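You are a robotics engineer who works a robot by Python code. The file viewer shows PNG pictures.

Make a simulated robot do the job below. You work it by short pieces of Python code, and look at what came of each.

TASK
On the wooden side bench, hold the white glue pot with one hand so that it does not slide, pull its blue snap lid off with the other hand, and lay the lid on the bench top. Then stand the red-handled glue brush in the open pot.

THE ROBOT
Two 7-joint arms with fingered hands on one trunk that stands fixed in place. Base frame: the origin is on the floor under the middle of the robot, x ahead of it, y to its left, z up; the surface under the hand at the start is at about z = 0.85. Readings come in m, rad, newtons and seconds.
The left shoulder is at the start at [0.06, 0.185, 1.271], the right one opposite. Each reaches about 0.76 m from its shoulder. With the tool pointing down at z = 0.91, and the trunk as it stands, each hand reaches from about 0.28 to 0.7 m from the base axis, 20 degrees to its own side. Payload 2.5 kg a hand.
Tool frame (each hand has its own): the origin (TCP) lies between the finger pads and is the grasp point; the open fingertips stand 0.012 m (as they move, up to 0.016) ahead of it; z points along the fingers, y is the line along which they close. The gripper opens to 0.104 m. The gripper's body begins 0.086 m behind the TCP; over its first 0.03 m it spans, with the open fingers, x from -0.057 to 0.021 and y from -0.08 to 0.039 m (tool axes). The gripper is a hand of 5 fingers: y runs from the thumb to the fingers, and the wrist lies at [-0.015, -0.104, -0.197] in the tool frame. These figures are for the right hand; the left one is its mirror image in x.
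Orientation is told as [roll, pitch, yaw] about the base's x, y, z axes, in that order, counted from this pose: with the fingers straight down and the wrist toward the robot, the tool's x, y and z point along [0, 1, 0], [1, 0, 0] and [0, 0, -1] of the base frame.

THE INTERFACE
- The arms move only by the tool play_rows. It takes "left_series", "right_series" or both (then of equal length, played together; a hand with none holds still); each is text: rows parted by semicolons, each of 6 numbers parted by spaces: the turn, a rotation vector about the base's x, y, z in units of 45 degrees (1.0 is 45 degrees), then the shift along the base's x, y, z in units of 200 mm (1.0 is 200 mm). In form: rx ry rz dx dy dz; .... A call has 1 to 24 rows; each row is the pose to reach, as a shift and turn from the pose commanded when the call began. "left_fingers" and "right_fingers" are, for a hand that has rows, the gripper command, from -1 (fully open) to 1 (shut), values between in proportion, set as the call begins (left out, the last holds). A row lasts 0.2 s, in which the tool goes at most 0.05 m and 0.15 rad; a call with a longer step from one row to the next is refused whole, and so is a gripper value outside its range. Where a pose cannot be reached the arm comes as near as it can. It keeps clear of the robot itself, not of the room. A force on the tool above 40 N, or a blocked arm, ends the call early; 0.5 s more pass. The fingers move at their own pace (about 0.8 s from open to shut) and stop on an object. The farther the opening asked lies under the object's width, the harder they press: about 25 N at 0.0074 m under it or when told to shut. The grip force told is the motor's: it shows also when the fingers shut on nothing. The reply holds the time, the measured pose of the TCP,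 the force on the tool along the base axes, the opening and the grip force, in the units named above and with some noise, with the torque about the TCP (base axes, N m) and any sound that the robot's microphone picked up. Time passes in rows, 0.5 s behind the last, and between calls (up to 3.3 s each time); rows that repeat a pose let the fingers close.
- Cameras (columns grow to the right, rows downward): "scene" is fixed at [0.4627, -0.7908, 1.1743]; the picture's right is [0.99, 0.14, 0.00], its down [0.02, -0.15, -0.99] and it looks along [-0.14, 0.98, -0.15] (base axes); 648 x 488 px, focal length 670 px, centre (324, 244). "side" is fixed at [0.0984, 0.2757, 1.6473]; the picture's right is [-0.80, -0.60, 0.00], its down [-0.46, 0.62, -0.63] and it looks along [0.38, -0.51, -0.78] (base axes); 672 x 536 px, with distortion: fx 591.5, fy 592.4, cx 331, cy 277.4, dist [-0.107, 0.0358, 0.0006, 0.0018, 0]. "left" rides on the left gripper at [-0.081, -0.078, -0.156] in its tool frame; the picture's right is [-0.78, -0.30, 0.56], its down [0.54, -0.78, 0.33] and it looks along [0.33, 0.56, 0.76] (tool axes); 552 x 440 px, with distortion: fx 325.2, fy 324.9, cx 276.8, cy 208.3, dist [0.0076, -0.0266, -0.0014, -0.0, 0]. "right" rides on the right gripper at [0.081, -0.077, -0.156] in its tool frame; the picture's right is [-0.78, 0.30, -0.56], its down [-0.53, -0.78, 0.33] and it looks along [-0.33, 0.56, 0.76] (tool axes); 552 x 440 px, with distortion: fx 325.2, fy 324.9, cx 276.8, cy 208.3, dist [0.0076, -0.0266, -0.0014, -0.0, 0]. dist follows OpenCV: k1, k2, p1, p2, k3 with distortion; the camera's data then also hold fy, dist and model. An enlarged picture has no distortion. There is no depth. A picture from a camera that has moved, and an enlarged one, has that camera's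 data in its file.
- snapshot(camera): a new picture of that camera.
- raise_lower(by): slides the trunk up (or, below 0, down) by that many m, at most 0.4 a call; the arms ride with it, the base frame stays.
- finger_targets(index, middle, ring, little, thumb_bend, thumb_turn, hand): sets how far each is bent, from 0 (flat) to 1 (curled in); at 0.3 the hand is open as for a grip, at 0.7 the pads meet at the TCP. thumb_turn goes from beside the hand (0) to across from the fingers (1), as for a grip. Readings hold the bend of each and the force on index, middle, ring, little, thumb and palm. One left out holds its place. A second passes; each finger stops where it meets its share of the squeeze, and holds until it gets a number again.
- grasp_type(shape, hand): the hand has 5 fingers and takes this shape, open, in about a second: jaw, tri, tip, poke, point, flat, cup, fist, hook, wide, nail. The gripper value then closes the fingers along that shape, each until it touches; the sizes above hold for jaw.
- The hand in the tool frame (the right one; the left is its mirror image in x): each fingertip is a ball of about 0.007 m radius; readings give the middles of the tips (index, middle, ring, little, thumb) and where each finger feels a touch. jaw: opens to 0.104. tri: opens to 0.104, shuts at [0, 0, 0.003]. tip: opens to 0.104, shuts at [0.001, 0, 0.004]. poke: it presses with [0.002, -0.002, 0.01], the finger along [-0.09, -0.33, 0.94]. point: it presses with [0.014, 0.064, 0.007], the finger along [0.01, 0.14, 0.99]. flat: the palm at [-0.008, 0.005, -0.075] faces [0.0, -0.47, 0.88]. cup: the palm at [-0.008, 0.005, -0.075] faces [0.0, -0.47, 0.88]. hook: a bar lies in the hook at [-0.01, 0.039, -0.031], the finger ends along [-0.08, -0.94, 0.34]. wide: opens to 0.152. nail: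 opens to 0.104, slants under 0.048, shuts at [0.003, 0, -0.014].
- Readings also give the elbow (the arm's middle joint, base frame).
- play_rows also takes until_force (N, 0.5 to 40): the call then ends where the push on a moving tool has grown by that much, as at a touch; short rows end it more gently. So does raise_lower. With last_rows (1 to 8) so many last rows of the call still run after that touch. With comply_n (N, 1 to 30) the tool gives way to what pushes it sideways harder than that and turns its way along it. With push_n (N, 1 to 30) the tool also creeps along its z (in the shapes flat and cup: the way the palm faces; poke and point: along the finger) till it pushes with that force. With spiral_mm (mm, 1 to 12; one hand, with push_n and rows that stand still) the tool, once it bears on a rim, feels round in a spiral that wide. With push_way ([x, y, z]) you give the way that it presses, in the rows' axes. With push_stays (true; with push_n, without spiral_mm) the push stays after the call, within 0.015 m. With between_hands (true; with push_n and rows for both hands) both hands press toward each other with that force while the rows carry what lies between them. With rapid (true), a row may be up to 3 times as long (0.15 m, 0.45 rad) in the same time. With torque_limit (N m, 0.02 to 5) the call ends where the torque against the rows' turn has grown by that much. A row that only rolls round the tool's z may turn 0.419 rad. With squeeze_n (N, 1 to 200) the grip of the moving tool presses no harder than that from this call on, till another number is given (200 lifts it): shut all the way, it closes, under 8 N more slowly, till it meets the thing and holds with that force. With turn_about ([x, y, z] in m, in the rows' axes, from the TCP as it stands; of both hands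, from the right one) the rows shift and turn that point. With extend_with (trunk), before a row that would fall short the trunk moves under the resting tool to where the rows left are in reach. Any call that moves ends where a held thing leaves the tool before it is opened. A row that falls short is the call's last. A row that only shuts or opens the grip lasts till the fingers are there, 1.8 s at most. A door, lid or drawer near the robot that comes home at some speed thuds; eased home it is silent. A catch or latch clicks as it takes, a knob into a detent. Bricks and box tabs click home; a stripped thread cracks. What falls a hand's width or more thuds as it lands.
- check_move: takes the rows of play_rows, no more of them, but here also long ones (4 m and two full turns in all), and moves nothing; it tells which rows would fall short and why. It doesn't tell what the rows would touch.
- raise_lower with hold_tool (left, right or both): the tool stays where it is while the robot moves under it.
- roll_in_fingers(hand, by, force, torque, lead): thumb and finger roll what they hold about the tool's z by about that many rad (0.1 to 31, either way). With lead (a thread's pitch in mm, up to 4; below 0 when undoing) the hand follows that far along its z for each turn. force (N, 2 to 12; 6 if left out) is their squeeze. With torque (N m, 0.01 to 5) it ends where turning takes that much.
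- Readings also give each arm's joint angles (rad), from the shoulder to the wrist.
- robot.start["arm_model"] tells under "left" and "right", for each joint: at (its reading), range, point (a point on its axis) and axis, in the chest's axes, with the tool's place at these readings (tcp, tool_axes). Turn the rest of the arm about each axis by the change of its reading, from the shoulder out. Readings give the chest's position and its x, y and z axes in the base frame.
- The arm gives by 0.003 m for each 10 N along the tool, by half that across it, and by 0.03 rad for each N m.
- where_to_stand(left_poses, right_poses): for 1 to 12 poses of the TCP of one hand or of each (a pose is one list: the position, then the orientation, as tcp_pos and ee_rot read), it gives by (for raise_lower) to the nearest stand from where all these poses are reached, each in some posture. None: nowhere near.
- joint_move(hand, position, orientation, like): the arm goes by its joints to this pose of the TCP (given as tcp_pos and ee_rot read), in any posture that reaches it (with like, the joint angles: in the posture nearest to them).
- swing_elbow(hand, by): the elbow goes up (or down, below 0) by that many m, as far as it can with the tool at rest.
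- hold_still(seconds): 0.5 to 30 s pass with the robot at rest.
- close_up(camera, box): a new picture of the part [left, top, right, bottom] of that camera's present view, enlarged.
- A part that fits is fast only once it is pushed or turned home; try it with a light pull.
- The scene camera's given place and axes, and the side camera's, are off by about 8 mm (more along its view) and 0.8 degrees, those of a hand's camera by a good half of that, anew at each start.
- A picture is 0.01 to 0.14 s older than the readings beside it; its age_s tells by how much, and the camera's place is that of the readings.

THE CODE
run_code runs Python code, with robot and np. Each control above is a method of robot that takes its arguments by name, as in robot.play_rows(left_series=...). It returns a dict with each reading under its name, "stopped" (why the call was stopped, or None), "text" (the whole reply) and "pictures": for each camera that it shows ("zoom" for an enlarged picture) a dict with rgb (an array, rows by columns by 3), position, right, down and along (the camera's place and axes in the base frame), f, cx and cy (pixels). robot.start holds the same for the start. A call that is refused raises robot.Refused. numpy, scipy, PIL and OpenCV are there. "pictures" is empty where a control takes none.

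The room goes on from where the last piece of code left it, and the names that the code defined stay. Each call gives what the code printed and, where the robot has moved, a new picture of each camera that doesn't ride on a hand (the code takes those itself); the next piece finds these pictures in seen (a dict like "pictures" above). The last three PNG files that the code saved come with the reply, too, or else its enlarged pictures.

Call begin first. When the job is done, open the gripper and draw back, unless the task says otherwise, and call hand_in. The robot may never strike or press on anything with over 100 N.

Request:
begin()

```text
The code runs in /workdir/runs/start0.
time_s: 0.0
left_tcp_pos: [0.5116, 0.1011, 1.1501]
left_ee_rot: [-0.001, -0.002, 0.002]
left_contact_force: [-0.3, 1.2, 0.4]
left_ft_torque: [-0.01, 0.02, -0.02]
left_finger_gap: 0.1038
left_grip_force: 0.0
left_shape: jaw
left_bend: [0.3, 0.3, 0.3, 0.3, 0.3, 0.97]
left_finger forces: [0.0, 0.1, 0.0, 0.1, 0.0, 0.0]
left_fingertips: [[-0.0059, 0.0582, 0.003], [0.0114, 0.0589, 0.004], [0.0277, 0.0602, 0.0], [0.0436, 0.0575, -0.0193], [0.0, -0.0588, 0.0026]]
left_joint angles: [1.216, 0.494, -0.815, 1.803, 0.759, -1.822, 0.857]
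left_elbow: [0.2936, 0.2986, 1.1987]
right_tcp_pos: [0.4561, -0.2885, 1.2049]
right_ee_rot: [0.002, 0.0, -0.001]
right_contact_force: [0.1, 0.6, 0.2]
right_ft_torque: [0.02, -0.01, 0.01]
right_finger_gap: 0.1036
right_grip_force: 0.2
right_shape: jaw
right_bend: [0.3, 0.3, 0.3, 0.3, 0.3, 0.97]
right_finger forces: [0.0, 0.0, 0.0, 0.0, 0.0, 0.1]
right_fingertips: [[0.0057, 0.0574, 0.0028], [-0.0101, 0.0588, 0.0047], [-0.0281, 0.0591, 0.0003], [-0.0429, 0.0573, -0.0186], [-0.0003, -0.0583, 0.002]]
right_joint angles: [-0.222, 2.171, 0.346, 1.899, 1.794, -0.894, 0.611]
right_elbow: [0.1114, -0.4056, 1.4211]
trunk travel left (down, up): [-0.666, 0.274]
chest position: [0.0001, -0.0001, 1.2716]
chest axes: [[1.0, -0.0004, 0.0], [0.0004, 1.0, 0.0], [0.0, 0.0, 1.0]]
at 0 s; pictures: scene, side
```

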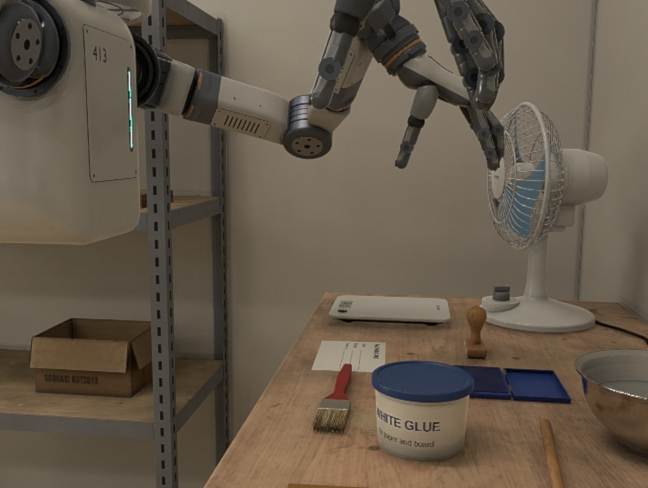

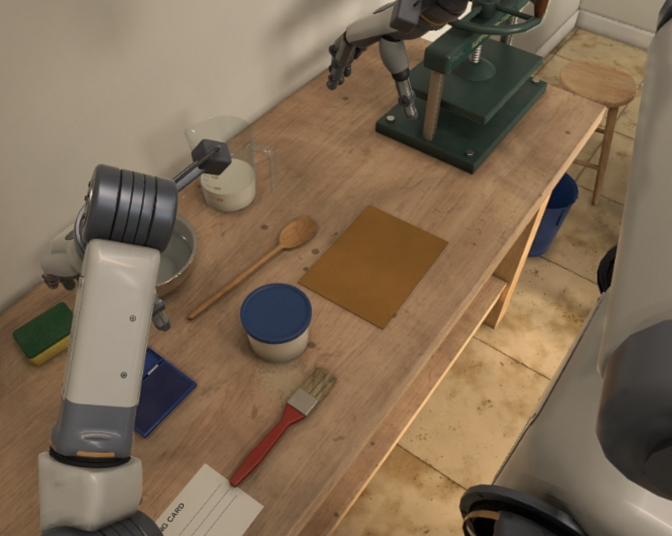

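```python
from PIL import Image
import cv2, json
def save(p,name,scale=1):
    im=Image.fromarray(np.asarray(p['rgb']).astype(np.uint8))
    if scale!=1: im=im.resize((int(im.width*scale),int(im.height*scale)),Image.LANCZOS)
    im.save(name)
print(robot.start.keys())
for k,p in robot.start['pictures'].items():
    print(k,{a:b for a,b in p.items() if a!='rgb'})
print(robot.start['arm_model'])
L=robot.snapshot(camera='left'); R=robot.snapshot(camera='right')
print(L['text'])
for k,p in {**L['pictures'],**R['pictures']}.items():
    print(k,{a:b for a,b in p.items() if a!='rgb'})
save(L['pictures']['left'],'l.png',1.5); save(R['pictures']['right'],'r.png',1.5)
```

```text
dict_keys(['stopped', 'text', 'time_s', 'left_tcp_pos', 'left_ee_rot', 'left_contact_force', 'left_ft_torque', 'left_finger_gap', 'left_grip_force', 'left_shape', 'left_bend', 'left_finger forces', 'left_fingertips', 'left_joint angles', 'left_elbow', 'right_tcp_pos', 'right_ee_rot', 'right_contact_force', 'right_ft_torque', 'right_finger_gap', 'right_grip_force', 'right_shape', 'right_bend', 'right_finger forces', 'right_fingertips', 'right_joint angles', 'right_elbow', 'trunk travel left (down, up)', 'chest position', 'chest axes', 'pictures', 'arm_model'])
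scene {'position': array([ 0.4627, -0.7908,  1.1743]), 'right': array([0.9906, 0.1366, 0.    ]), 'down': array([ 0.0205, -0.1489, -0.9886]), 'along': array([-0.1351,  0.9794, -0.1504]), 'f': 670.4, 'cx': 324.0, 'cy': 244.0, 'age_s': 0.037}
right {'position': array([ 0.3806, -0.2068,  1.3603]), 'right': array([ 0.2947, -0.7761,  0.5576]), 'down': array([-0.7777, -0.5338, -0.3319]), 'along': array([ 0.5552, -0.3358, -0.761 ]), 'f': 325.2, 'cx': 276.8, 'cy': 208.3, 'fy': 324.9, 'dist': array([ 0.0076, -0.0266, -0.0014, -0.    ,  0.    ]), 'model': 'radial', 'age_s': 0.025}
left {'position': array([0.4327, 0.0215, 1.3049]), 'right': array([-0.298 , -0.775 , -0.5572]), 'down': array([-0.7769,  0.5361, -0.3302]), 'along': array([ 0.5546,  0.3345, -0.7619]), 'f': 325.2, 'cx': 276.8, 'cy': 208.3, 'fy': 324.9, 'dist': array([ 0.0076, -0.0266, -0.0014, -0.    ,  0.    ]), 'model': 'radial', 'age_s': 0.033}
side {'position': array([0.0984, 0.2757, 1.6473]), 'right': array([-0.8024, -0.5968,  0.    ]), 'down': array([-0.4632,  0.6228, -0.6306]), 'along': array([ 0.3763, -0.5059, -0.7761]), 'f': 591.5, 'cx': 331.0, 'cy': 277.4, 'fy': 592.4, 'dist': array([-0.107 ,  0.0358,  0.0006,  0.0018,  0.    ]), 'model': 'radial', 'age_s': 0.038}
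{'left': {'at': [1.21615, 0.4941, -0.81437, 1.8024, 0.75939, -1.8216, 0.85643], 'range': [[-1.15192, 2.96706], [-0.40143, 2.56563], [-2.56563, 2.56563], [0.03491, 2.51327], [-2.86234, 2.86234], [-2.00713, 2.00713], [-3.00197, 3.00197]], 'point': [[0.06, 0.1262, 0.0], [0.06, 0.185, 0.0], [0.1269, 0.2234, -0.0248], [0.2941, 0.3002, -0.0721], [0.3425, 0.2456, -0.0274], [0.4057, 0.1162, 0.0752], [0.4388, 0.1162, 0.0313]], 'axis': [[0.0, -1.0, 0.0], [0.3473, 0.0, 0.9378], [-0.8256, -0.4743, 0.3057], [0.0527, -0.6042, -0.7951], [-0.3573, 0.7321, -0.58], [-0.6038, -0.6548, -0.4546], [-0.6016, 0.0002, 0.7988]], 'slides': [False, False, False, False, False, False, False], 'tcp': [0.5101, 0.1012, -0.1221], 'tool_axes': [[0.0004, 1.0, 0.0001], [1.0, -0.0004, -0.0002], [-0.0002, 0.0001, -1.0]]}, 'right': {'at': [-0.22166, 2.17102, 0.3454, 1.89874, 1.79402, -0.89431, 0.61069], 'range': [[-1.15192, 2.96706], [-0.40143, 2.56563], [-2.56563, 2.56563], [0.03491, 2.51327], [-2.86234, 2.86234], [-2.00713, 2.00713], [-3.00197, 3.00197]], 'point': [[0.06, -0.1262, 0.0], [0.06, -0.185, 0.0], [0.0701, -0.2518, 0.0446], [0.1131, -0.404, 0.1501], [0.1956, -0.3812, 0.1513], [0.3525, -0.3022, 0.1309], [0.3856, -0.3022, 0.087]], 'axis': [[0.0, -1.0, 0.0], [-0.9755, 0.0, 0.2199], [0.1242, -0.8252, 0.551], [-0.1595, 0.5315, 0.8319], [0.8872, 0.4468, -0.1154], [0.4576, -0.8195, 0.3451], [0.6019, -0.0002, -0.7986]], 'slides': [False, False, False, False, False, False, False], 'tcp': [0.4569, -0.2873, -0.0663], 'tool_axes': [[0.0004, 1.0, 0.0], [1.0, -0.0004, 0.0001], [0.0001, 0.0, -1.0]]}}
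taken
left {'position': array([0.4327, 0.0215, 1.3049]), 'right': array([-0.298 , -0.775 , -0.5572]), 'down': array([-0.7769,  0.5361, -0.3302]), 'along': array([ 0.5546,  0.3345, -0.7619]), 'f': 325.2, 'cx': 276.8, 'cy': 208.3, 'fy': 324.9, 'dist': array([ 0.0076, -0.0266, -0.0014, -0.    ,  0.    ]), 'model': 'radial', 'age_s': 0.033}
right {'position': array([ 0.3806, -0.2068,  1.3603]), 'right': array([ 0.2947, -0.7761,  0.5576]), 'down': array([-0.7777, -0.5338, -0.3319]), 'along': array([ 0.5552, -0.3358, -0.761 ]), 'f': 325.2, 'cx': 276.8, 'cy': 208.3, 'fy': 324.9, 'dist': array([ 0.0076, -0.0266, -0.0014, -0.    ,  0.    ]), 'model': 'radial', 'age_s': 0.025}
at 0 s; pictures: l.png, r.png
```

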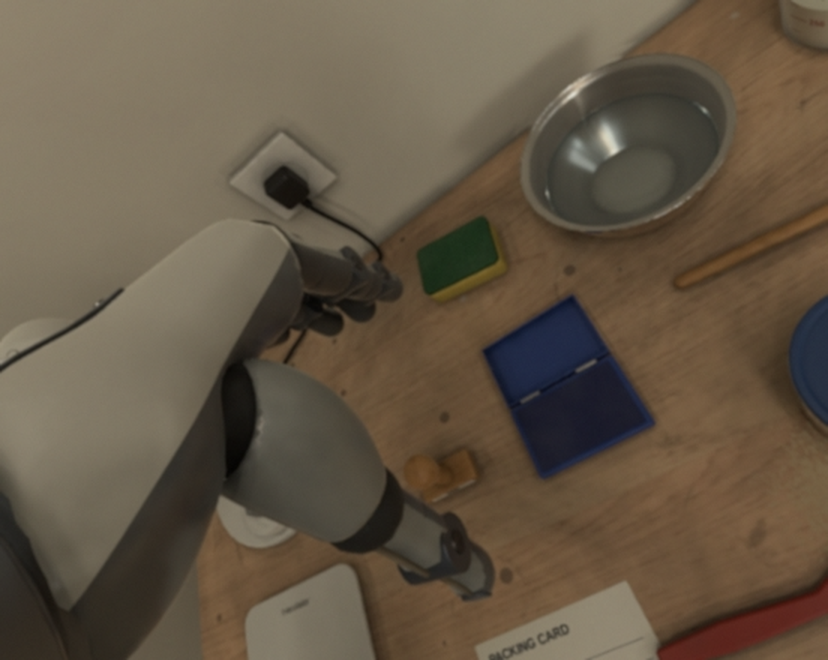

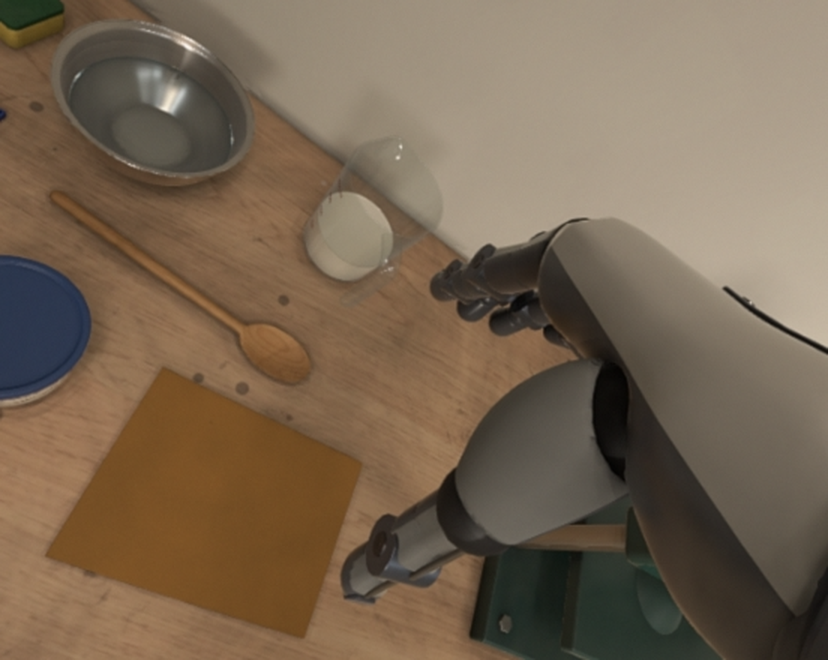

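```python
a=robot.close_up(camera='scene',box=[350,340,500,480]); za=a['pictures']['zoom']
b=robot.close_up(camera='side',box=[220,265,335,380]); zb=b['pictures']['zoom']
c=robot.close_up(camera='side',box=[210,350,360,500]); zc=c['pictures']['zoom']
for z in (za,zb,zc): print({a:b for a,b in z.items() if a!='rgb'}, z['rgb'].shape)
save(za,'a.png');save(zb,'b.png');save(zc,'c.png')
```

```text
{'position': array([ 0.4627, -0.7908,  1.1743]), 'right': array([0.9906, 0.1366, 0.    ]), 'down': array([ 0.0205, -0.1489, -0.9886]), 'along': array([-0.1351,  0.9794, -0.1504]), 'f': 2336.8, 'cx': -28.1, 'cy': -334.6, 'age_s': 0.037} (488, 648, 3)
{'position': array([0.0984, 0.2757, 1.6473]), 'right': array([-0.8024, -0.5968,  0.    ]), 'down': array([-0.4632,  0.6228, -0.6306]), 'along': array([ 0.3763, -0.5059, -0.7761]), 'f': 2749.2, 'cx': 586.5, 'cy': 57.7, 'age_s': 0.038} (538, 672, 3)
{'position': array([0.0984, 0.2757, 1.6473]), 'right': array([-0.8024, -0.5968,  0.    ]), 'down': array([-0.4632,  0.6228, -0.6306]), 'along': array([ 0.3763, -0.5059, -0.7761]), 'f': 2064.2, 'cx': 500.5, 'cy': -253.3, 'age_s': 0.038} (538, 672, 3)
at 0 s; pictures: a.png, b.png, c.png
```

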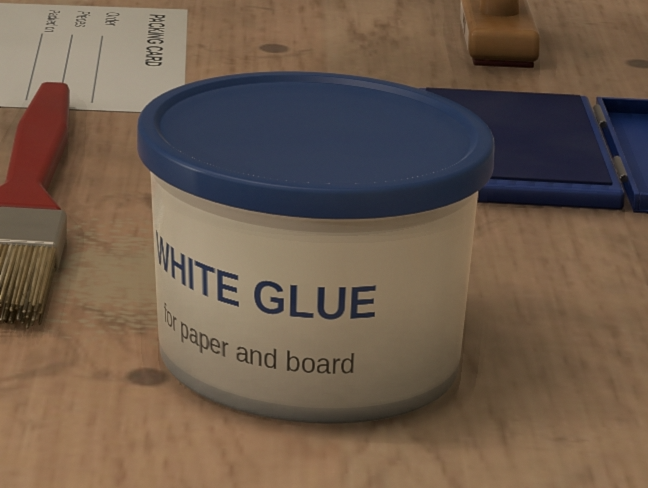

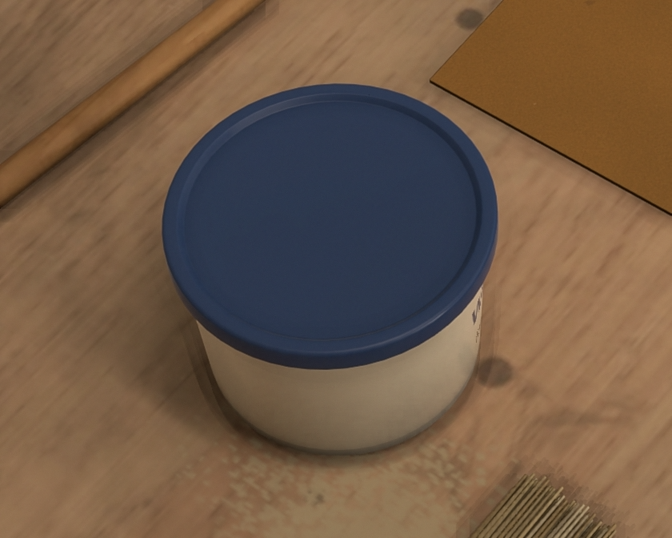

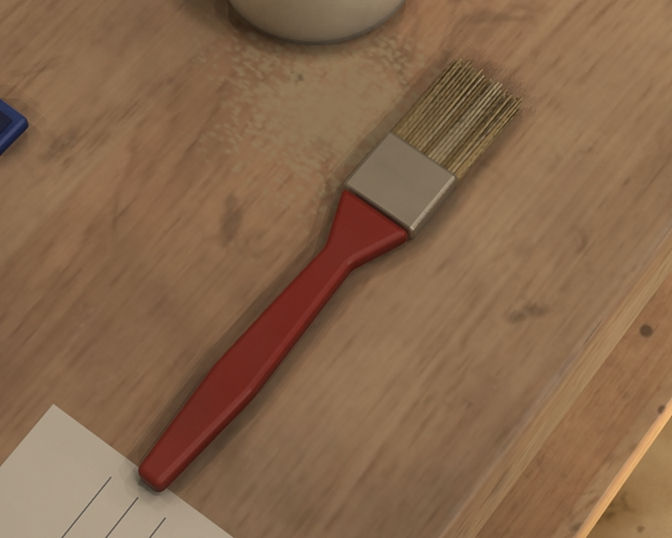

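```python
from scipy.spatial.transform import Rotation as Rot
from scipy.optimize import least_squares
np.set_printoptions(precision=4,suppress=True,linewidth=160)
def K(p): return np.array([[p['f'],0,p['cx']],[0,p.get('fy',p['f']),p['cy']],[0,0,1.]])
def Rc(p): return np.array([p['right'],p['down'],p['along']],float)
def D(p): return np.array(p['dist'],float) if p.get('dist') is not None else np.zeros(5)
def ray(p,u,v):
    x=cv2.undistortPoints(np.array([[[u,v]]],float),K(p),D(p))[0,0]
    d=Rc(p).T@np.array([x[0],x[1],1.]); return np.array(p['position'],float),d/np.linalg.norm(d)
def onz(p,u,v,z):
    o,d=ray(p,u,v); return o+d*(z-o[2])/d[2]
def proj(p,P):
    P=np.atleast_2d(np.array(P,float)); Q=(P-p['position'])@Rc(p).T
    return cv2.projectPoints(Q,np.zeros(3),np.zeros(3),K(p),D(p))[0][:,0]
def tri(*obs):
    A=np.zeros((3,3));b=np.zeros(3);rs=[]
    for p,u,v in obs:
        o,d=ray(p,u,v);M=np.eye(3)-np.outer(d,d);A+=M;b+=M@o;rs.append((o,d))
    X=np.linalg.solve(A,b)
    return X,[round(float(np.linalg.norm(np.cross(X-o,d))),4) for o,d in rs]
S0=robot.start['pictures']; sc=S0['scene']; sd=S0['side']; l0=S0['left']; r0=S0['right']
print('lid centre',tri((za,316,135),(zb,331,216)))
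print('brush tail',tri((za,53,87),(zc,150,478)))
print('stain',tri((za,146,377),(zb,496,372)))
print('spoon end',tri((sc,545,421),(sd,191,317),(l0,678/1.5,284/1.5),(r0,54/1.5,196/1.5)))
print('spoon end hand',tri((l0,678/1.5,284/1.5),(r0,54/1.5,196/1.5)))
print('card corner',tri((za,188,11),(zc,53,404)))
print('card corner 2',tri((sc,385,370),(zc,53,404),(l0,627/1.5,582/1.5)))
print('mat corner',tri((sd,299.5,282),(r0,163/1.5,367/1.5)))
print('mat corner',tri((sd,382,328),(r0,47/1.5,554/1.5)))
print('mat corner',tri((sd,448,241),(r0,304/1.5,637/1.5)))
print('mat corner',tri((sd,370,205),(r0,362/1.5,464/1.5)))
```

```text
lid centre (array([ 0.4746, -0.0934,  0.9238]), [0.0014, 0.0014])
brush tail (array([0.3713, 0.1303, 0.8587]), [0.002, 0.002])
stain (array([ 0.4248, -0.1139,  0.8513]), [0.0017, 0.0017])
spoon end (array([ 0.6179, -0.0329,  0.8574]), [0.0037, 0.0025, 0.0063, 0.005])
spoon end hand (array([ 0.6306, -0.0299,  0.835 ]), [0.0001, 0.0001])
card corner (array([0.4182, 0.1377, 0.8879]), [0.0062, 0.0062])
card corner 2 (array([0.4264, 0.132 , 0.8529]), [0.0031, 0.0013, 0.0038])
mat corner (array([ 0.5273, -0.2051,  0.8462]), [0.0026, 0.0026])
mat corner (array([ 0.3568, -0.211 ,  0.8458]), [0.0002, 0.0002])
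mat corner (array([ 0.3654, -0.4456,  0.8454]), [0.0003, 0.0003])
mat corner (array([ 0.5379, -0.4416,  0.8404]), [0.0007, 0.0007])
at 0 s; pictures: none, as the robot has not moved
```

```python
def circ(c,r,n=720):
    t=np.linspace(0,2*np.pi,n,endpoint=False); return np.c_[c[0]+r*np.cos(t),c[1]+r*np.sin(t),np.full(n,c[2])]
def dcirc(p,c,r,pts):
    q=proj(p,circ(c,r,2000)); pts=np.array(pts,float)
    return np.min(np.linalg.norm(q[None]-pts[:,None],axis=2),axis=1)
top_a=[(139,122),(160,97),(200,82),(290,71),(380,79),(450,101),(485,125),(494,143)]
bot_a=[(139,152),(160,180),(200,199),(260,214),(330,219),(400,214),(460,199),(491,177)]
base_a=[(163,368),(200,398),(260,416),(320,421),(380,415),(430,401),(457,383)]
top_b=[(163,225),(180,168),(230,117),(330,84),(420,106),(475,155),(497,215)]
bot_b=[(180,293),(230,343),(280,363),(330,369),(400,356),(450,325),(485,280)]
base_b=[(222,400),(270,438),(340,454),(410,438),(460,398)]
def res(x):
    cx,cy,zt,zb_,r,rb,z0,ox,oy=x
    return np.concatenate([dcirc(za,(cx,cy,zt),r,top_a),dcirc(za,(cx,cy,zb_),r,bot_a),dcirc(za,(cx,cy,z0),rb,base_a),
      dcirc(zb,(cx+ox,cy+oy,zt),r,top_b),dcirc(zb,(cx+ox,cy+oy,zb_),r,bot_b),dcirc(zb,(cx+ox,cy+oy,z0),rb,base_b),[(z0-0.85)*1000]])
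s=least_squares(res,[.475,-.093,.925,.915,.054,.047,.85,0,0],x_scale=0.001,diff_step=None)
print(s.x,np.abs(s.fun).max())
for u,v in[(152,478),(235,372),(337,260),(377,211),(423,158),(490,85),(347,190),(410,233),(391,135),(455,180),(455,60),(522,102),(222,358),(258,392),(327,245),(353,268)]:
    print((u,v),onz(zc,u,v,0.859))
```

```text
[ 0.4726 -0.0943  0.9255  0.9178  0.0537  0.0466  0.853   0.0031  0.0015] 4.268113364036637
(152, 478) [0.3726 0.1302 0.859 ]
(235, 372) [0.3749 0.0797 0.859 ]
(337, 260) [0.3727 0.019  0.859 ]
(377, 211) [ 0.3733 -0.0078  0.859 ]
(423, 158) [ 0.373  -0.0385  0.859 ]
(490, 85) [ 0.3713 -0.0836  0.859 ]
(347, 190) [ 0.3894 -0.0078  0.859 ]
(410, 233) [ 0.3562 -0.0082  0.859 ]
(391, 135) [ 0.3907 -0.0389  0.859 ]
(455, 180) [ 0.3559 -0.0384  0.859 ]
(455, 60) [ 0.3911 -0.0844  0.859 ]
(522, 102) [ 0.3552 -0.0851  0.859 ]
(222, 358) [0.3828 0.0784 0.859 ]
(258, 392) [0.3623 0.0804 0.859 ]
(327, 245) [0.3803 0.0164 0.859 ]
(353, 268) [0.3653 0.0178 0.859 ]
at 0 s; pictures: none, as the robot has not moved
```

```python
R0=np.array([[0,1,0],[1,0,0],[0,0,-1.]]).T
def R_of(e): return Rot.from_euler('xyz',e).as_matrix()@R0
def e_of(R): return Rot.from_matrix(R@R0.T).as_euler('xyz')
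ST=dict(robot.start)
def upd(r):
    for k,v in r.items():
        if k not in('pictures',): ST[k]=v
    if r.get('stopped'): print('STOPPED:',r['stopped'])
    return r
def pose(h): return np.array(ST[h+'_tcp_pos'],float),R_of(ST[h+'_ee_rot'])
def show(h):
    print(h,'pos',np.array(ST[h+'_tcp_pos']),'rot',np.degrees(ST[h+'_ee_rot']).round(1),'F',ST[h+'_contact_force'],'T',ST[h+'_ft_torque'],'gap',ST[h+'_finger_gap'],'grip',ST[h+'_grip_force'],'ff',ST[h+'_finger forces'])
def ortho(p,z=0.85,x0=0.25,x1=0.85,y0=-0.6,y1=0.4,res=0.001):
    xs=np.arange(x1,x0,-res); ys=np.arange(y1,y0,-res)
    X,Y=np.meshgrid(xs,ys,indexing='ij'); q=proj(p,np.c_[X.ravel(),Y.ravel(),np.full(X.size,z)]).reshape(*X.shape,2).astype(np.float32)
    im=cv2.remap(np.asarray(p['rgb']).astype(np.uint8),q[...,0],q[...,1],cv2.INTER_CUBIC)
    for x in np.arange(np.ceil(x0*10)/10,x1,0.1):
        r=int(round((x1-x)/res)); cv2.line(im,(0,r),(im.shape[1],r),(255,255,0),1); cv2.putText(im,'%.1f'%x,(2,r-2),0,0.4,(255,255,0))
    for y in np.arange(np.ceil(y0*10)/10,y1,0.1):
        c=int(round((y1-y)/res)); cv2.line(im,(c,0),(c,im.shape[0]),(255,255,0),1); cv2.putText(im,'%.1f'%y,(c+2,12),0,0.4,(255,255,0))
    return im
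Image.fromarray(ortho(sd)).save('map.png')
r=upd(robot.grasp_type(shape='wide',hand='right')); 
r=upd(robot.grasp_type(shape='wide',hand='left')); print(r['text'])
```

```text
time_s: 1.8
left_tcp_pos: [0.5116, 0.1013, 1.1501]
left_ee_rot: [-0.001, -0.002, 0.002]
left_contact_force: [0.1, -0.2, 0.1]
left_ft_torque: [-0.01, 0.01, 0.0]
left_finger_gap: 0.1499
left_grip_force: 0.1
left_shape: wide
left_bend: [0.15, 0.17, 0.16, 0.03, 0.0, 1.0]
left_finger forces: [0.0, 0.0, 0.1, 0.1, 0.0, 0.0]
left_fingertips: [[-0.0048, 0.0813, -0.0131], [0.0109, 0.0825, -0.0115], [0.0284, 0.0786, -0.0128], [0.0451, 0.0746, -0.0343], [0.0003, -0.084, -0.0153]]
left_joint angles: [1.216, 0.494, -0.815, 1.803, 0.759, -1.822, 0.857]
left_elbow: [0.2936, 0.2986, 1.1987]
right_tcp_pos: [0.4562, -0.2883, 1.2049]
right_ee_rot: [0.002, 0.0, -0.001]
right_contact_force: [0.9, -1.1, 0.7]
right_ft_torque: [-0.03, 0.0, 0.04]
right_finger_gap: 0.1515
right_grip_force: 0.0
right_shape: wide
right_bend: [0.14, 0.16, 0.13, 0.0, 0.0, 1.0]
right_finger forces: [0.0, 0.1, 0.1, 0.0, 0.1, 0.0]
right_fingertips: [[0.0058, 0.082, -0.0137], [-0.0115, 0.0824, -0.0136], [-0.0281, 0.0836, -0.0166], [-0.0448, 0.0757, -0.0358], [0.0006, -0.0828, -0.0151]]
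right_joint angles: [-0.222, 2.171, 0.346, 1.899, 1.794, -0.894, 0.611]
right_elbow: [0.1114, -0.4056, 1.4211]
trunk travel left (down, up): [-0.666, 0.274]
chest position: [0.0001, -0.0001, 1.2716]
chest axes: [[1.0, 0.0, 0.0], [0.0, 1.0, 0.0], [0.0, 0.0, 1.0]]
at 2 s; pictures: scene, side, map.png
```

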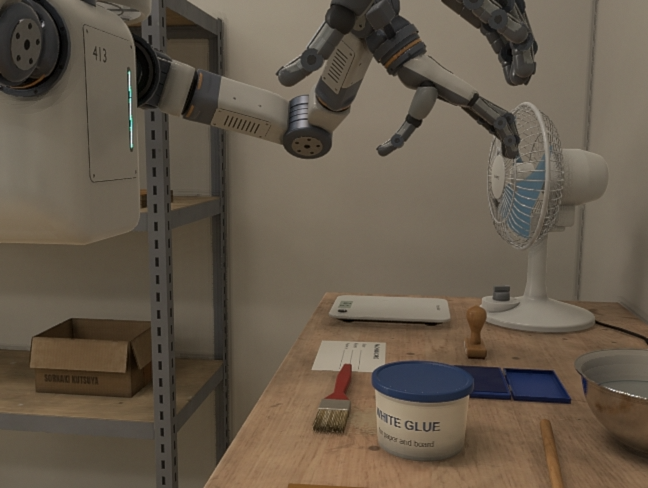

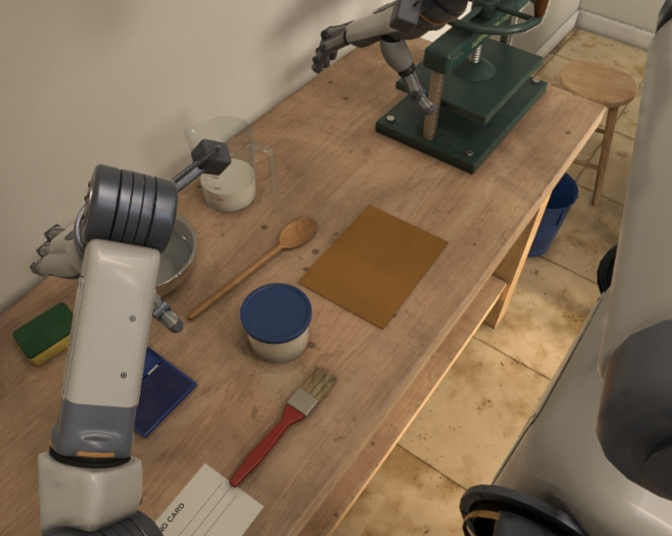

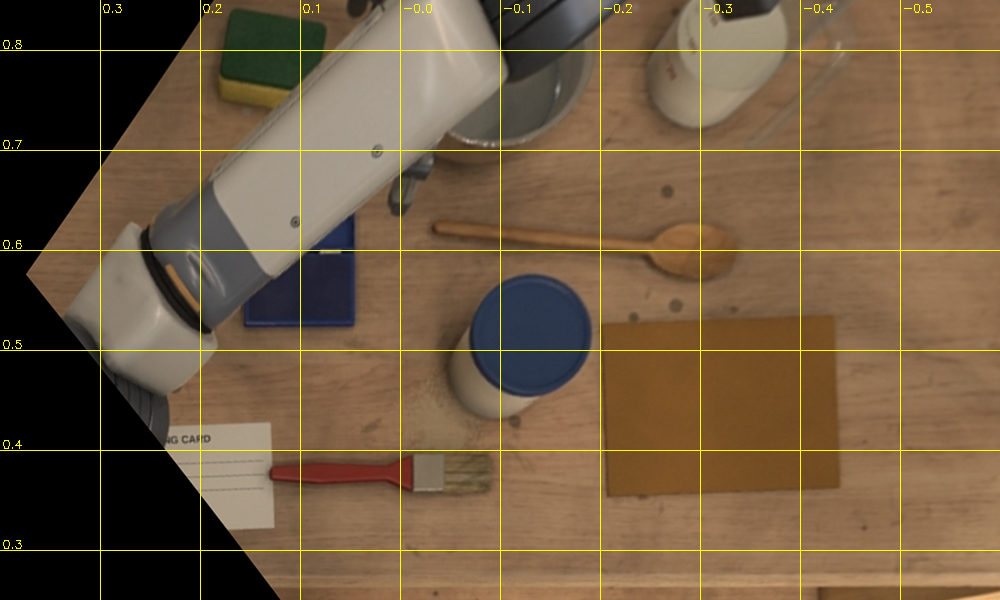

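```python
def rows_txt(rows): return '; '.join(' '.join('%.5f'%v for v in r) for r in rows)
Z='0 0 0 0 0 0'
for g in(-0.7,-0.45,-0.3,-0.1):
    r=upd(robot.play_rows(left_series=';'.join([Z]*3),left_fingers=g))
    print(g,r['left_finger_gap'],r['left_bend'],r['left_fingertips'])
    if g==-0.3:
        z=robot.close_up(camera='scene',box=[330,0,560,200])['pictures']['zoom']
        zz=z
        im=np.asarray(z['rgb']).astype(np.uint8).copy()
        p,Rm=pose('left')
        for t in r['left_fingertips']+[[0,0,0],[0.008,0.005,-0.075]]:
            q=proj(z,p+Rm@np.array(t))[0]; cv2.circle(im,(int(q[0]),int(q[1])),3,(255,0,0),-1)
        Image.fromarray(im).save('a.png')
print(r['pictures'].keys())
```

```text
-0.7 0.1299 [0.23, 0.23, 0.21, 0.14, 0.0, 1.0] [[-0.0055, 0.0709, -0.0046], [0.0112, 0.0726, -0.0037], [0.0281, 0.0722, -0.0081], [0.0431, 0.0695, -0.0277], [-0.0003, -0.0723, -0.0056]]
-0.45 0.1111 [0.3, 0.28, 0.28, 0.27, 0.38, 0.97] [[-0.0055, 0.0606, 0.0009], [0.011, 0.0617, 0.0021], [0.0273, 0.0623, -0.0007], [0.0425, 0.0606, -0.0213], [-0.0004, -0.0626, -0.0003]]
-0.3 0.0989 [0.32, 0.32, 0.32, 0.33, 0.32, 0.97] [[-0.0066, 0.0564, 0.0041], [0.0109, 0.0564, 0.0039], [0.0271, 0.0572, 0.0], [0.0427, 0.057, -0.018], [-0.0004, -0.0577, 0.0019]]
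-0.1 0.0835 [0.38, 0.38, 0.38, 0.38, 0.37, 0.98] [[-0.006, 0.0487, 0.0041], [0.0112, 0.0481, 0.0048], [0.0266, 0.0487, 0.0003], [0.0437, 0.0502, -0.0152], [-0.0004, -0.0488, 0.0027]]
dict_keys([])
at 8 s; pictures: scene, side, a.png
```

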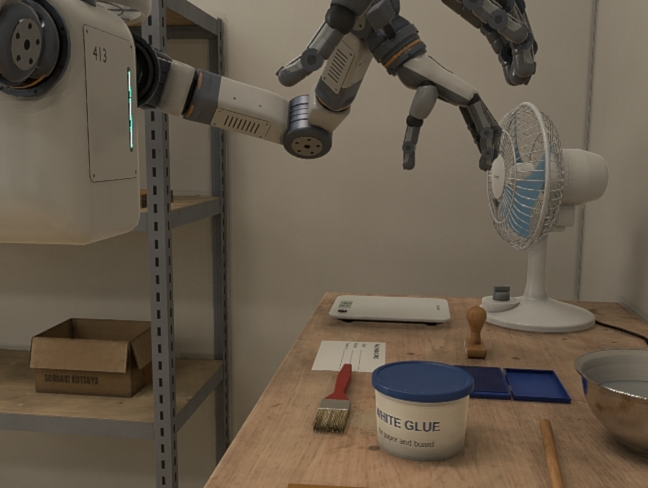

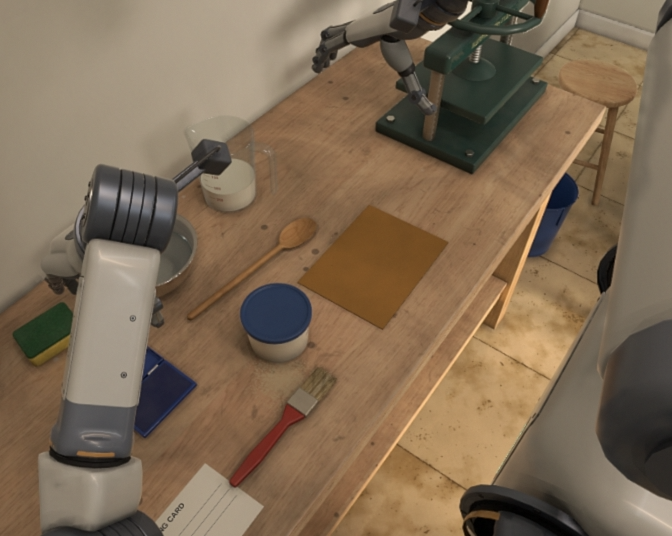

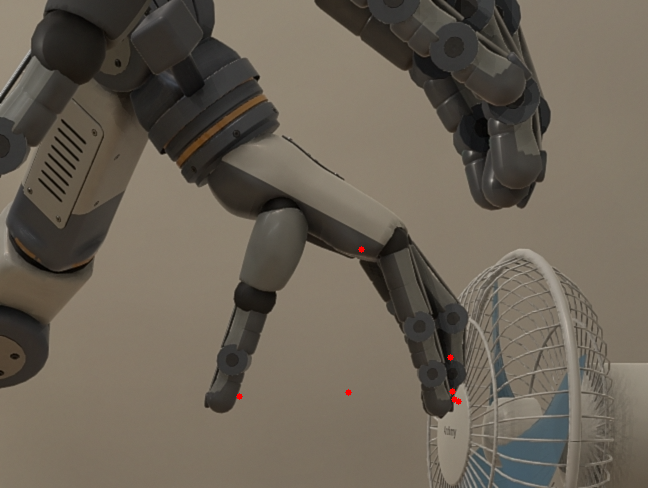

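```python
def E(r,p,y): return R_of(np.radians([r,p,y]))
# rough capsule model (right hand, opening ~0.1)
def caps(h):
    C=[]
    th=[(0,-.058,.002,.0075),(0,-.052,-.021,.009),(0.0,-.04,-.053,.011),(0.004,-.028,-.085,.017)]
    C+=[('thumb',th[i],th[i+1]) for i in range(3)]
    for n,x,dz,dy in(('index',.006,0,0),('middle',-.011,.001,.006),('ring',-.028,-.003,.004),('little',-.043,-.021,0)):
        f=[(x,.057,.003+dz,.007),(x*1.05,.055+dy/2,-.013+dz,.009),(x*1.1,.048+dy,-.038+dz*.6,.009),(x*1.1+.002,.035,-.082,.011)]
        C+=[(n,f[i],f[i+1]) for i in range(3)]
    for x in(.009,-.017,-.043): C.append(('palm',(x,.03,-.088,.015),(x*.6-.006,-.05,-.123,.018)))
    C.append(('wrist',(-.015,-.06,-.144,.035),(-.015,-.104,-.197,.045)))
    C.append(('cam',(.085,-.083,-.165,.027),(.085,-.083,-.165,.027)))
    C.append(('stalk',(.085,-.083,-.165,.007),(0,-.07,-.155,.007)))
    out=[]
    for n,a,b in C:
        for t in np.linspace(0,1,8):
            v=np.array(a)*(1-t)+np.array(b)*t
            if h=='left': v[0]*=-1
            out.append((n,v))
    return [o[0] for o in out],np.array([o[1] for o in out])
def world(h,p,R):
    n,v=caps(h); return n,v[:,:3]@R.T+p,v[:,3]
def clear(pl,Rl,pr,Rr):
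    nl,Pl,rl=world('left',pl,Rl); nr,Pr,rr=world('right',pr,Rr)
    d=np.linalg.norm(Pl[:,None]-Pr[None],axis=2)-rl[:,None]-rr[None]
    best={}
    for i,j in zip(*np.where(d<0.05)):
        k=(nl[i],nr[j]); best[k]=min(best.get(k,1),d[i,j])
    return sorted([(round(v,3),k) for k,v in best.items()])
PC=np.array([0.474,-0.094,0])
for al,ph in((20,-8),(25,-8),(30,-8)):
    Rl=E(-(90-al),ph,0); n,P,r=world('left',PC,Rl); zt=0.854-(P[:,2]-r).min(); pl=PC+[0,0,zt]
    n,P,r=world('left',pl,Rl)
    rad=np.hypot(*(P[:,:2]-PC[:2]).T)
    dl=np.hypot(np.maximum(rad-0.054,0),np.maximum(0.915-P[:,2],0))-r
    print('alpha',al,'z',round(zt,4),'low',n[np.argmin(P[:,2]-r)],'lid column clearance',n[np.argmin(dl)],dl.min().round(4))
    for be,ps in((0,0),(8,0),(0,-15),(8,-15),(8,-30),(0,-30),(0,20),(8,20)):
        c=clear(pl,Rl,PC+[0,0,0.92],E(be,0,ps))
        print('   ',be,ps,[(float(a),b) for a,b in c[:3]],[(float(a),b) for a,b in c if 'cam' in b][:1])
print(robot.where_to_stand(left_poses=[[0.474,-0.094,0.886,*np.radians([-65,-8,0])],[0.474,0.02,0.93,*np.radians([-65,-8,0])]],right_poses=[[0.474,-0.094,0.92,*np.radians([8,0,-15])],[0.6,-0.43,0.86,0,0,0],[0.373,0.06,0.86,0,0,0],[0.474,-0.094,1.08,1.4,0,0]])['text'])
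```

```text
alpha 20 z 0.887 low little lid column clearance index -0.006
    0 0 [(-0.003, ('index', 'index')), (0.004, ('index', 'middle')), (0.014, ('middle', 'index'))] [(0.033, ('cam', 'cam'))]
    8 0 [(-0.002, ('index', 'index')), (0.002, ('index', 'middle')), (0.014, ('index', 'ring'))] []
    0 -15 [(0.004, ('index', 'index')), (0.013, ('index', 'middle')), (0.014, ('thumb', 'thumb'))] [(0.035, ('cam', 'cam'))]
    8 -15 [(0.004, ('index', 'index')), (0.011, ('index', 'middle')), (0.014, ('thumb', 'thumb'))] [(0.049, ('cam', 'cam'))]
    8 -30 [(0.008, ('thumb', 'thumb')), (0.012, ('index', 'index')), (0.024, ('index', 'middle'))] []
    0 -30 [(0.008, ('thumb', 'thumb')), (0.012, ('index', 'index')), (0.025, ('index', 'middle'))] []
    0 20 [(-0.008, ('index', 'index')), (-0.004, ('index', 'middle')), (0.007, ('index', 'ring'))] []
    8 20 [(-0.007, ('index', 'index')), (-0.006, ('index', 'middle')), (0.004, ('index', 'ring'))] []
alpha 25 z 0.8841 low little lid column clearance index -0.007
    0 0 [(-0.001, ('index', 'index')), (0.006, ('index', 'middle')), (0.016, ('middle', 'index'))] [(0.022, ('cam', 'cam'))]
    8 0 [(-0.0, ('index', 'index')), (0.004, ('index', 'middle')), (0.016, ('index', 'ring'))] [(0.041, ('cam', 'cam'))]
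    0 -15 [(0.006, ('index', 'index')), (0.014, ('index', 'middle')), (0.014, ('thumb', 'thumb'))] [(0.027, ('cam', 'cam'))]
    8 -15 [(0.006, ('index', 'index')), (0.013, ('index', 'middle')), (0.014, ('thumb', 'thumb'))] [(0.038, ('cam', 'cam'))]
    8 -30 [(0.006, ('thumb', 'thumb')), (0.014, ('index', 'index')), (0.025, ('index', 'middle'))] [(0.047, ('cam', 'cam'))]
    0 -30 [(0.007, ('thumb', 'thumb')), (0.014, ('index', 'index')), (0.026, ('index', 'middle'))] [(0.045, ('cam', 'cam'))]
    0 20 [(-0.007, ('index', 'index')), (-0.003, ('index', 'middle')), (0.008, ('middle', 'index'))] [(0.038, ('cam', 'cam'))]
    8 20 [(-0.007, ('index', 'index')), (-0.004, ('index', 'middle')), (0.006, ('index', 'ring'))] []
alpha 30 z 0.881 low little lid column clearance index -0.0088
    0 0 [(0.001, ('index', 'index')), (0.008, ('index', 'middle')), (0.012, ('cam', 'cam'))] [(0.012, ('cam', 'cam'))]
    8 0 [(0.001, ('index', 'index')), (0.006, ('index', 'middle')), (0.018, ('index', 'ring'))] [(0.03, ('cam', 'cam'))]
    0 -15 [(0.008, ('index', 'index')), (0.014, ('thumb', 'thumb')), (0.017, ('index', 'middle'))] [(0.022, ('cam', 'cam'))]
    8 -15 [(0.008, ('index', 'index')), (0.014, ('thumb', 'thumb')), (0.015, ('index', 'middle'))] [(0.03, ('cam', 'cam'))]
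    8 -30 [(0.005, ('thumb', 'thumb')), (0.017, ('index', 'index')), (0.026, ('index', 'middle'))] [(0.041, ('cam', 'cam'))]
    0 -30 [(0.005, ('thumb', 'thumb')), (0.016, ('index', 'index')), (0.028, ('index', 'middle'))] [(0.035, ('cam', 'wrist'))]
    0 20 [(-0.007, ('index', 'index')), (-0.001, ('index', 'middle')), (0.008, ('middle', 'index'))] [(0.024, ('cam', 'cam'))]
    8 20 [(-0.006, ('index', 'index')), (-0.003, ('index', 'middle')), (0.007, ('index', 'ring'))] [(0.047, ('cam', 'cam'))]
by: None
at 8 s; pictures: scene, side
```

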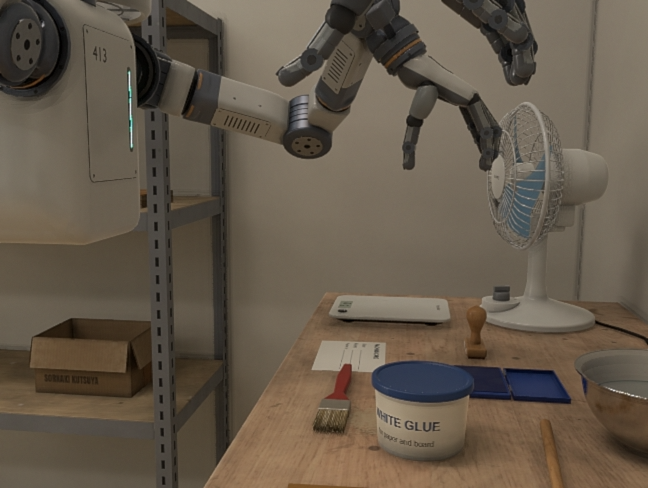

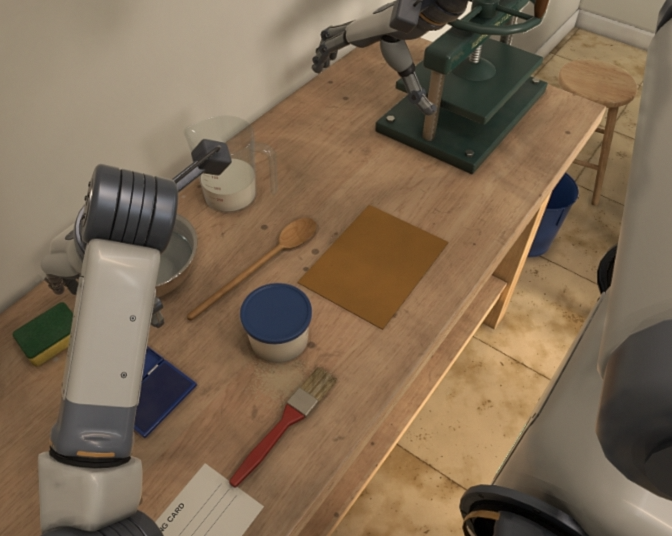

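```python
for al in (8,12,16,20):
  for ph in (0,-4,-8):
    for back in (0,0.006):
      Rl=E(-(90-al),ph,0); n,P,r=world('left',PC,Rl); zt=0.854-(P[:,2]-r).min(); pl=PC+[0,back,zt]
      n,P,r=world('left',pl,Rl)
      rad=np.hypot(*(P[:,:2]-PC[:2]).T)
      dl=np.hypot(np.maximum(rad-0.054,0),np.maximum(0.915-P[:,2],0))-r
      o={k:round(float(dl[np.array(n)==k].min()),3) for k in('index','middle','thumb','palm')}
      c=clear(pl,Rl,PC+[0,0,0.92],E(0,0,-20))
      print(al,ph,back,'z',round(zt,4),n[np.argmin(P[:,2]-r)],o,[(float(a),b) for a,b in c[:2]])
for al in(10,20,30):
  for yw in(0,15,30):
    print(al,yw,robot.where_to_stand(left_poses=[[0.474,-0.094,0.886,*np.radians([-90+al,-4,yw])]])['text'])
for ps in [[0.474,-0.094,0.92,*np.radians([0,0,-20])],[0.6,-0.43,0.86,0,0,0],[0.45,-0.52,0.86,0,0,-0.3],[0.373,0.06,0.86,0,0,0],[0.474,-0.094,1.08,1.4,0,0]]:
    print(ps,robot.where_to_stand(right_poses=[ps])['text'])
```

```text
8 0 0 z 0.903 little {'index': -0.005, 'middle': 0.013, 'thumb': -0.002, 'palm': 0.022} [(-0.004, ('thumb', 'thumb')), (-0.001, ('index', 'index'))]
8 0 0.006 z 0.903 little {'index': -0.004, 'middle': 0.014, 'thumb': 0.001, 'palm': 0.028} [(-0.003, ('thumb', 'thumb')), (0.004, ('index', 'index'))]
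8 -4 0 z 0.8994 little {'index': -0.006, 'middle': 0.013, 'thumb': 0.004, 'palm': 0.021} [(-0.001, ('index', 'index')), (0.003, ('thumb', 'thumb'))]
8 -4 0.006 z 0.8994 little {'index': -0.004, 'middle': 0.014, 'thumb': 0.006, 'palm': 0.027} [(0.004, ('index', 'index')), (0.004, ('thumb', 'thumb'))]
8 -8 0 z 0.901 wrist {'index': -0.008, 'middle': 0.008, 'thumb': 0.006, 'palm': 0.021} [(-0.004, ('index', 'index')), (0.005, ('thumb', 'thumb'))]
8 -8 0.006 z 0.901 wrist {'index': -0.007, 'middle': 0.008, 'thumb': 0.008, 'palm': 0.027} [(0.002, ('index', 'index')), (0.006, ('thumb', 'thumb'))]
12 0 0 z 0.9001 little {'index': -0.005, 'middle': 0.013, 'thumb': -0.002, 'palm': 0.02} [(-0.003, ('thumb', 'thumb')), (0.001, ('index', 'index'))]
12 0 0.006 z 0.9001 little {'index': -0.003, 'middle': 0.015, 'thumb': 0.001, 'palm': 0.026} [(-0.002, ('thumb', 'thumb')), (0.006, ('index', 'index'))]
12 -4 0 z 0.8962 little {'index': -0.005, 'middle': 0.014, 'thumb': 0.004, 'palm': 0.02} [(0.001, ('index', 'index')), (0.004, ('thumb', 'thumb'))]
12 -4 0.006 z 0.8962 little {'index': -0.003, 'middle': 0.015, 'thumb': 0.007, 'palm': 0.025} [(0.006, ('index', 'index')), (0.006, ('thumb', 'thumb'))]
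12 -8 0 z 0.8921 little {'index': -0.005, 'middle': 0.014, 'thumb': 0.01, 'palm': 0.019} [(0.001, ('index', 'index')), (0.012, ('thumb', 'thumb'))]
12 -8 0.006 z 0.8921 little {'index': -0.003, 'middle': 0.015, 'thumb': 0.013, 'palm': 0.025} [(0.006, ('index', 'index')), (0.013, ('thumb', 'thumb'))]
16 0 0 z 0.8974 little {'index': -0.005, 'middle': 0.013, 'thumb': -0.002, 'palm': 0.018} [(-0.002, ('thumb', 'thumb')), (0.003, ('index', 'index'))]
16 0 0.006 z 0.8974 little {'index': -0.002, 'middle': 0.016, 'thumb': 0.001, 'palm': 0.024} [(-0.0, ('thumb', 'thumb')), (0.007, ('index', 'index'))]
16 -4 0 z 0.8933 little {'index': -0.005, 'middle': 0.013, 'thumb': 0.004, 'palm': 0.018} [(0.004, ('index', 'index')), (0.005, ('thumb', 'thumb'))]
16 -4 0.006 z 0.8933 little {'index': -0.003, 'middle': 0.016, 'thumb': 0.007, 'palm': 0.023} [(0.007, ('index', 'index')), (0.007, ('thumb', 'thumb'))]
16 -8 0 z 0.8891 little {'index': -0.005, 'middle': 0.013, 'thumb': 0.009, 'palm': 0.017} [(0.004, ('index', 'index')), (0.012, ('thumb', 'thumb'))]
16 -8 0.006 z 0.8891 little {'index': -0.003, 'middle': 0.016, 'thumb': 0.012, 'palm': 0.023} [(0.008, ('index', 'index')), (0.014, ('thumb', 'thumb'))]
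20 0 0 z 0.8953 little {'index': -0.005, 'middle': 0.012, 'thumb': -0.003, 'palm': 0.016} [(-0.002, ('thumb', 'thumb')), (0.005, ('index', 'index'))]
20 0 0.006 z 0.8953 little {'index': -0.002, 'middle': 0.015, 'thumb': 0.0, 'palm': 0.022} [(0.0, ('thumb', 'thumb')), (0.009, ('index', 'index'))]
20 -4 0 z 0.8912 little {'index': -0.006, 'middle': 0.012, 'thumb': 0.002, 'palm': 0.015} [(0.005, ('index', 'index')), (0.005, ('thumb', 'thumb'))]
20 -4 0.006 z 0.8912 little {'index': -0.003, 'middle': 0.015, 'thumb': 0.006, 'palm': 0.021} [(0.007, ('thumb', 'thumb')), (0.009, ('index', 'index'))]
20 -8 0 z 0.887 little {'index': -0.006, 'middle': 0.012, 'thumb': 0.007, 'palm': 0.014} [(0.006, ('index', 'index')), (0.012, ('thumb', 'thumb'))]
20 -8 0.006 z 0.887 little {'index': -0.003, 'middle': 0.015, 'thumb': 0.011, 'palm': 0.02} [(0.009, ('index', 'index')), (0.014, ('thumb', 'thumb'))]
10 0 by: -0.1
10 15 by: -0.1
10 30 by: -0.2
20 0 by: -0.1
20 15 by: -0.1
20 30 by: -0.1
30 0 by: -0.1
30 15 by: 0.0
30 30 by: 0.0
[0.474, -0.094, 0.92, np.float64(0.0), np.float64(0.0), np.float64(-0.3490658503988659)] by: 0.0
[0.6, -0.43, 0.86, 0, 0, 0] by: None
[0.45, -0.52, 0.86, 0, 0, -0.3] by: -0.2
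[0.373, 0.06, 0.86, 0, 0, 0] by: 0.0
[0.474, -0.094, 1.08, 1.4, 0, 0] by: 0.0
at 8 s; pictures: scene, side
```

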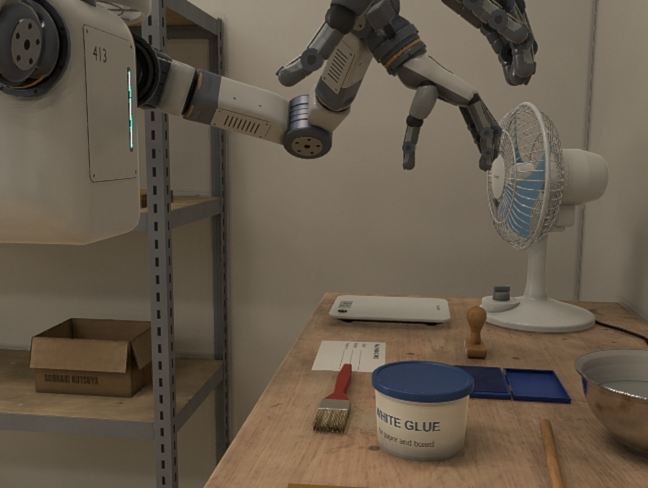

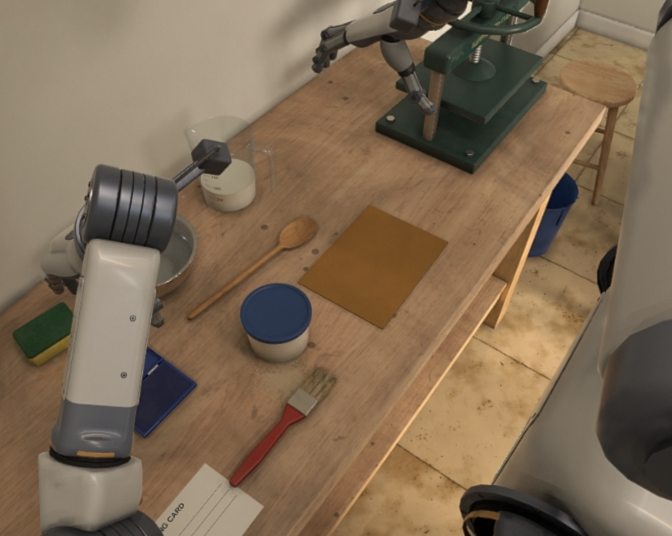

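```python
for px in[(376,127),(472,172),(545,88)]: print('press',onz(sd,*px,0.865))
print('stamp',tri((sc,476,313),(l0,422/1.5,470/1.5)))
print(robot.where_to_stand(left_poses=[[0.474,-0.089,0.888,*np.radians([-72,-8,0])],[0.474,0.03,0.92,*np.radians([-72,-8,0])]],right_poses=[[0.474,-0.094,0.92,*np.radians([0,0,-20])],[0.474,-0.094,1.0,*np.radians([0,0,-20])],[0.42,-0.52,0.86,0,0,-0.35]])['text'])
def plan(h,p1,R1,step=0.03,astep=0.1,nmin=2,hold=1,base=None):
    p0,Ra=base if base is not None else pose(h)
    dp=np.array(p1,float)-p0; rv=Rot.from_matrix(R1@Ra.T).as_rotvec()
    n=max(nmin,int(np.ceil(np.linalg.norm(dp)/step)),int(np.ceil(np.linalg.norm(rv)/astep)))
    rows=[np.r_[rv*(i/n)/(np.pi/4),dp*(i/n)/0.2] for i in range(1,n+1)]
    return rows+[rows[-1]]*hold
def check(h,p1,R1):
    rows=plan(h,p1,R1,step=0.05,astep=0.15,hold=0)
    if len(rows)>24: rows=[rows[i] for i in np.linspace(0,len(rows)-1,24).astype(int)]
    t=robot.check_move(**{h+'_series':rows_txt(rows)})['text']; print(t); return t
def go(h,p1,R1=None,step=0.03,astep=0.1,g=None,quiet=False,**kw):
    if R1 is None: R1=pose(h)[1]
    while True:
        rows=plan(h,p1,R1,step,astep); more=len(rows)>24
        a={h+'_series':rows_txt(rows[:20] if more else rows)}
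        if g is not None: a[h+'_fingers']=g
        r=upd(robot.play_rows(**a,**kw))
        if r['stopped'] or not more: break
    if not quiet: show(h)
    return r
def rel(h,dp,n=None,rv=(0,0,0),g=None,hold=1,quiet=False,**kw):
    dp=np.array(dp,float); rv=np.array(rv,float)
    if n is None: n=max(2,int(np.ceil(np.linalg.norm(dp)/0.01)),int(np.ceil(np.linalg.norm(rv)/0.06)))
    rows=[np.r_[rv*(i/n)/(np.pi/4),dp*(i/n)/0.2] for i in range(1,n+1)]; rows+=[rows[-1]]*hold
    a={h+'_series':rows_txt(rows)}
    if g is not None: a[h+'_fingers']=g
    r=upd(robot.play_rows(**a,**kw))
    if not quiet: show(h)
    return r
def snap(c): return robot.snapshot(camera=c)['pictures'][c]
def zoom(c,box): return robot.close_up(camera=c,box=box)['pictures']['zoom']
def tips(h):
    p,Rm=pose(h); return np.array(ST[h+'_fingertips'])@Rm.T+p
r=upd(robot.raise_lower(by=-0.12)); show('left');show('right'); print(r['chest position'])
check('left',[0.474,0.08,0.98],E(-72,-8,0))
```

```text
press [ 0.6499 -0.6289  0.865 ]
press [ 0.4131 -0.6225  0.865 ]
press [ 0.4159 -1.0022  0.865 ]
stamp (array([0.5618, 0.2426, 0.9137]), [0.0042, 0.0042])
by: -0.1
left pos [0.5099 0.1007 1.0297] rot [-0.1 -0.1  0.1] F [0.1, 0.0, 0.6] T [-0.02, -0.01, 0.0] gap 0.084 grip 0.1 ff [0.0, 0.0, 0.0, 0.0, 0.0, 0.1]
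right pos [ 0.4566 -0.2864  1.0866] rot [ 0.1 -0.1 -0.1] F [0.4, 0.6, 0.8] T [-0.03, -0.02, -0.03] gap 0.1515 grip 0.1 ff [0.0, 0.1, 0.1, 0.1, 0.0, 0.1]
[-0.0005, 0.0004, 1.1503]
every row is in reach
left fingertips at the last pose, as now bent (base frame): [[0.522, 0.075, 0.991], [0.524, 0.08, 0.975], [0.526, 0.089, 0.961], [0.529, 0.108, 0.951], [0.425, 0.078, 0.971]]
at 10 s; pictures: scene, side
```

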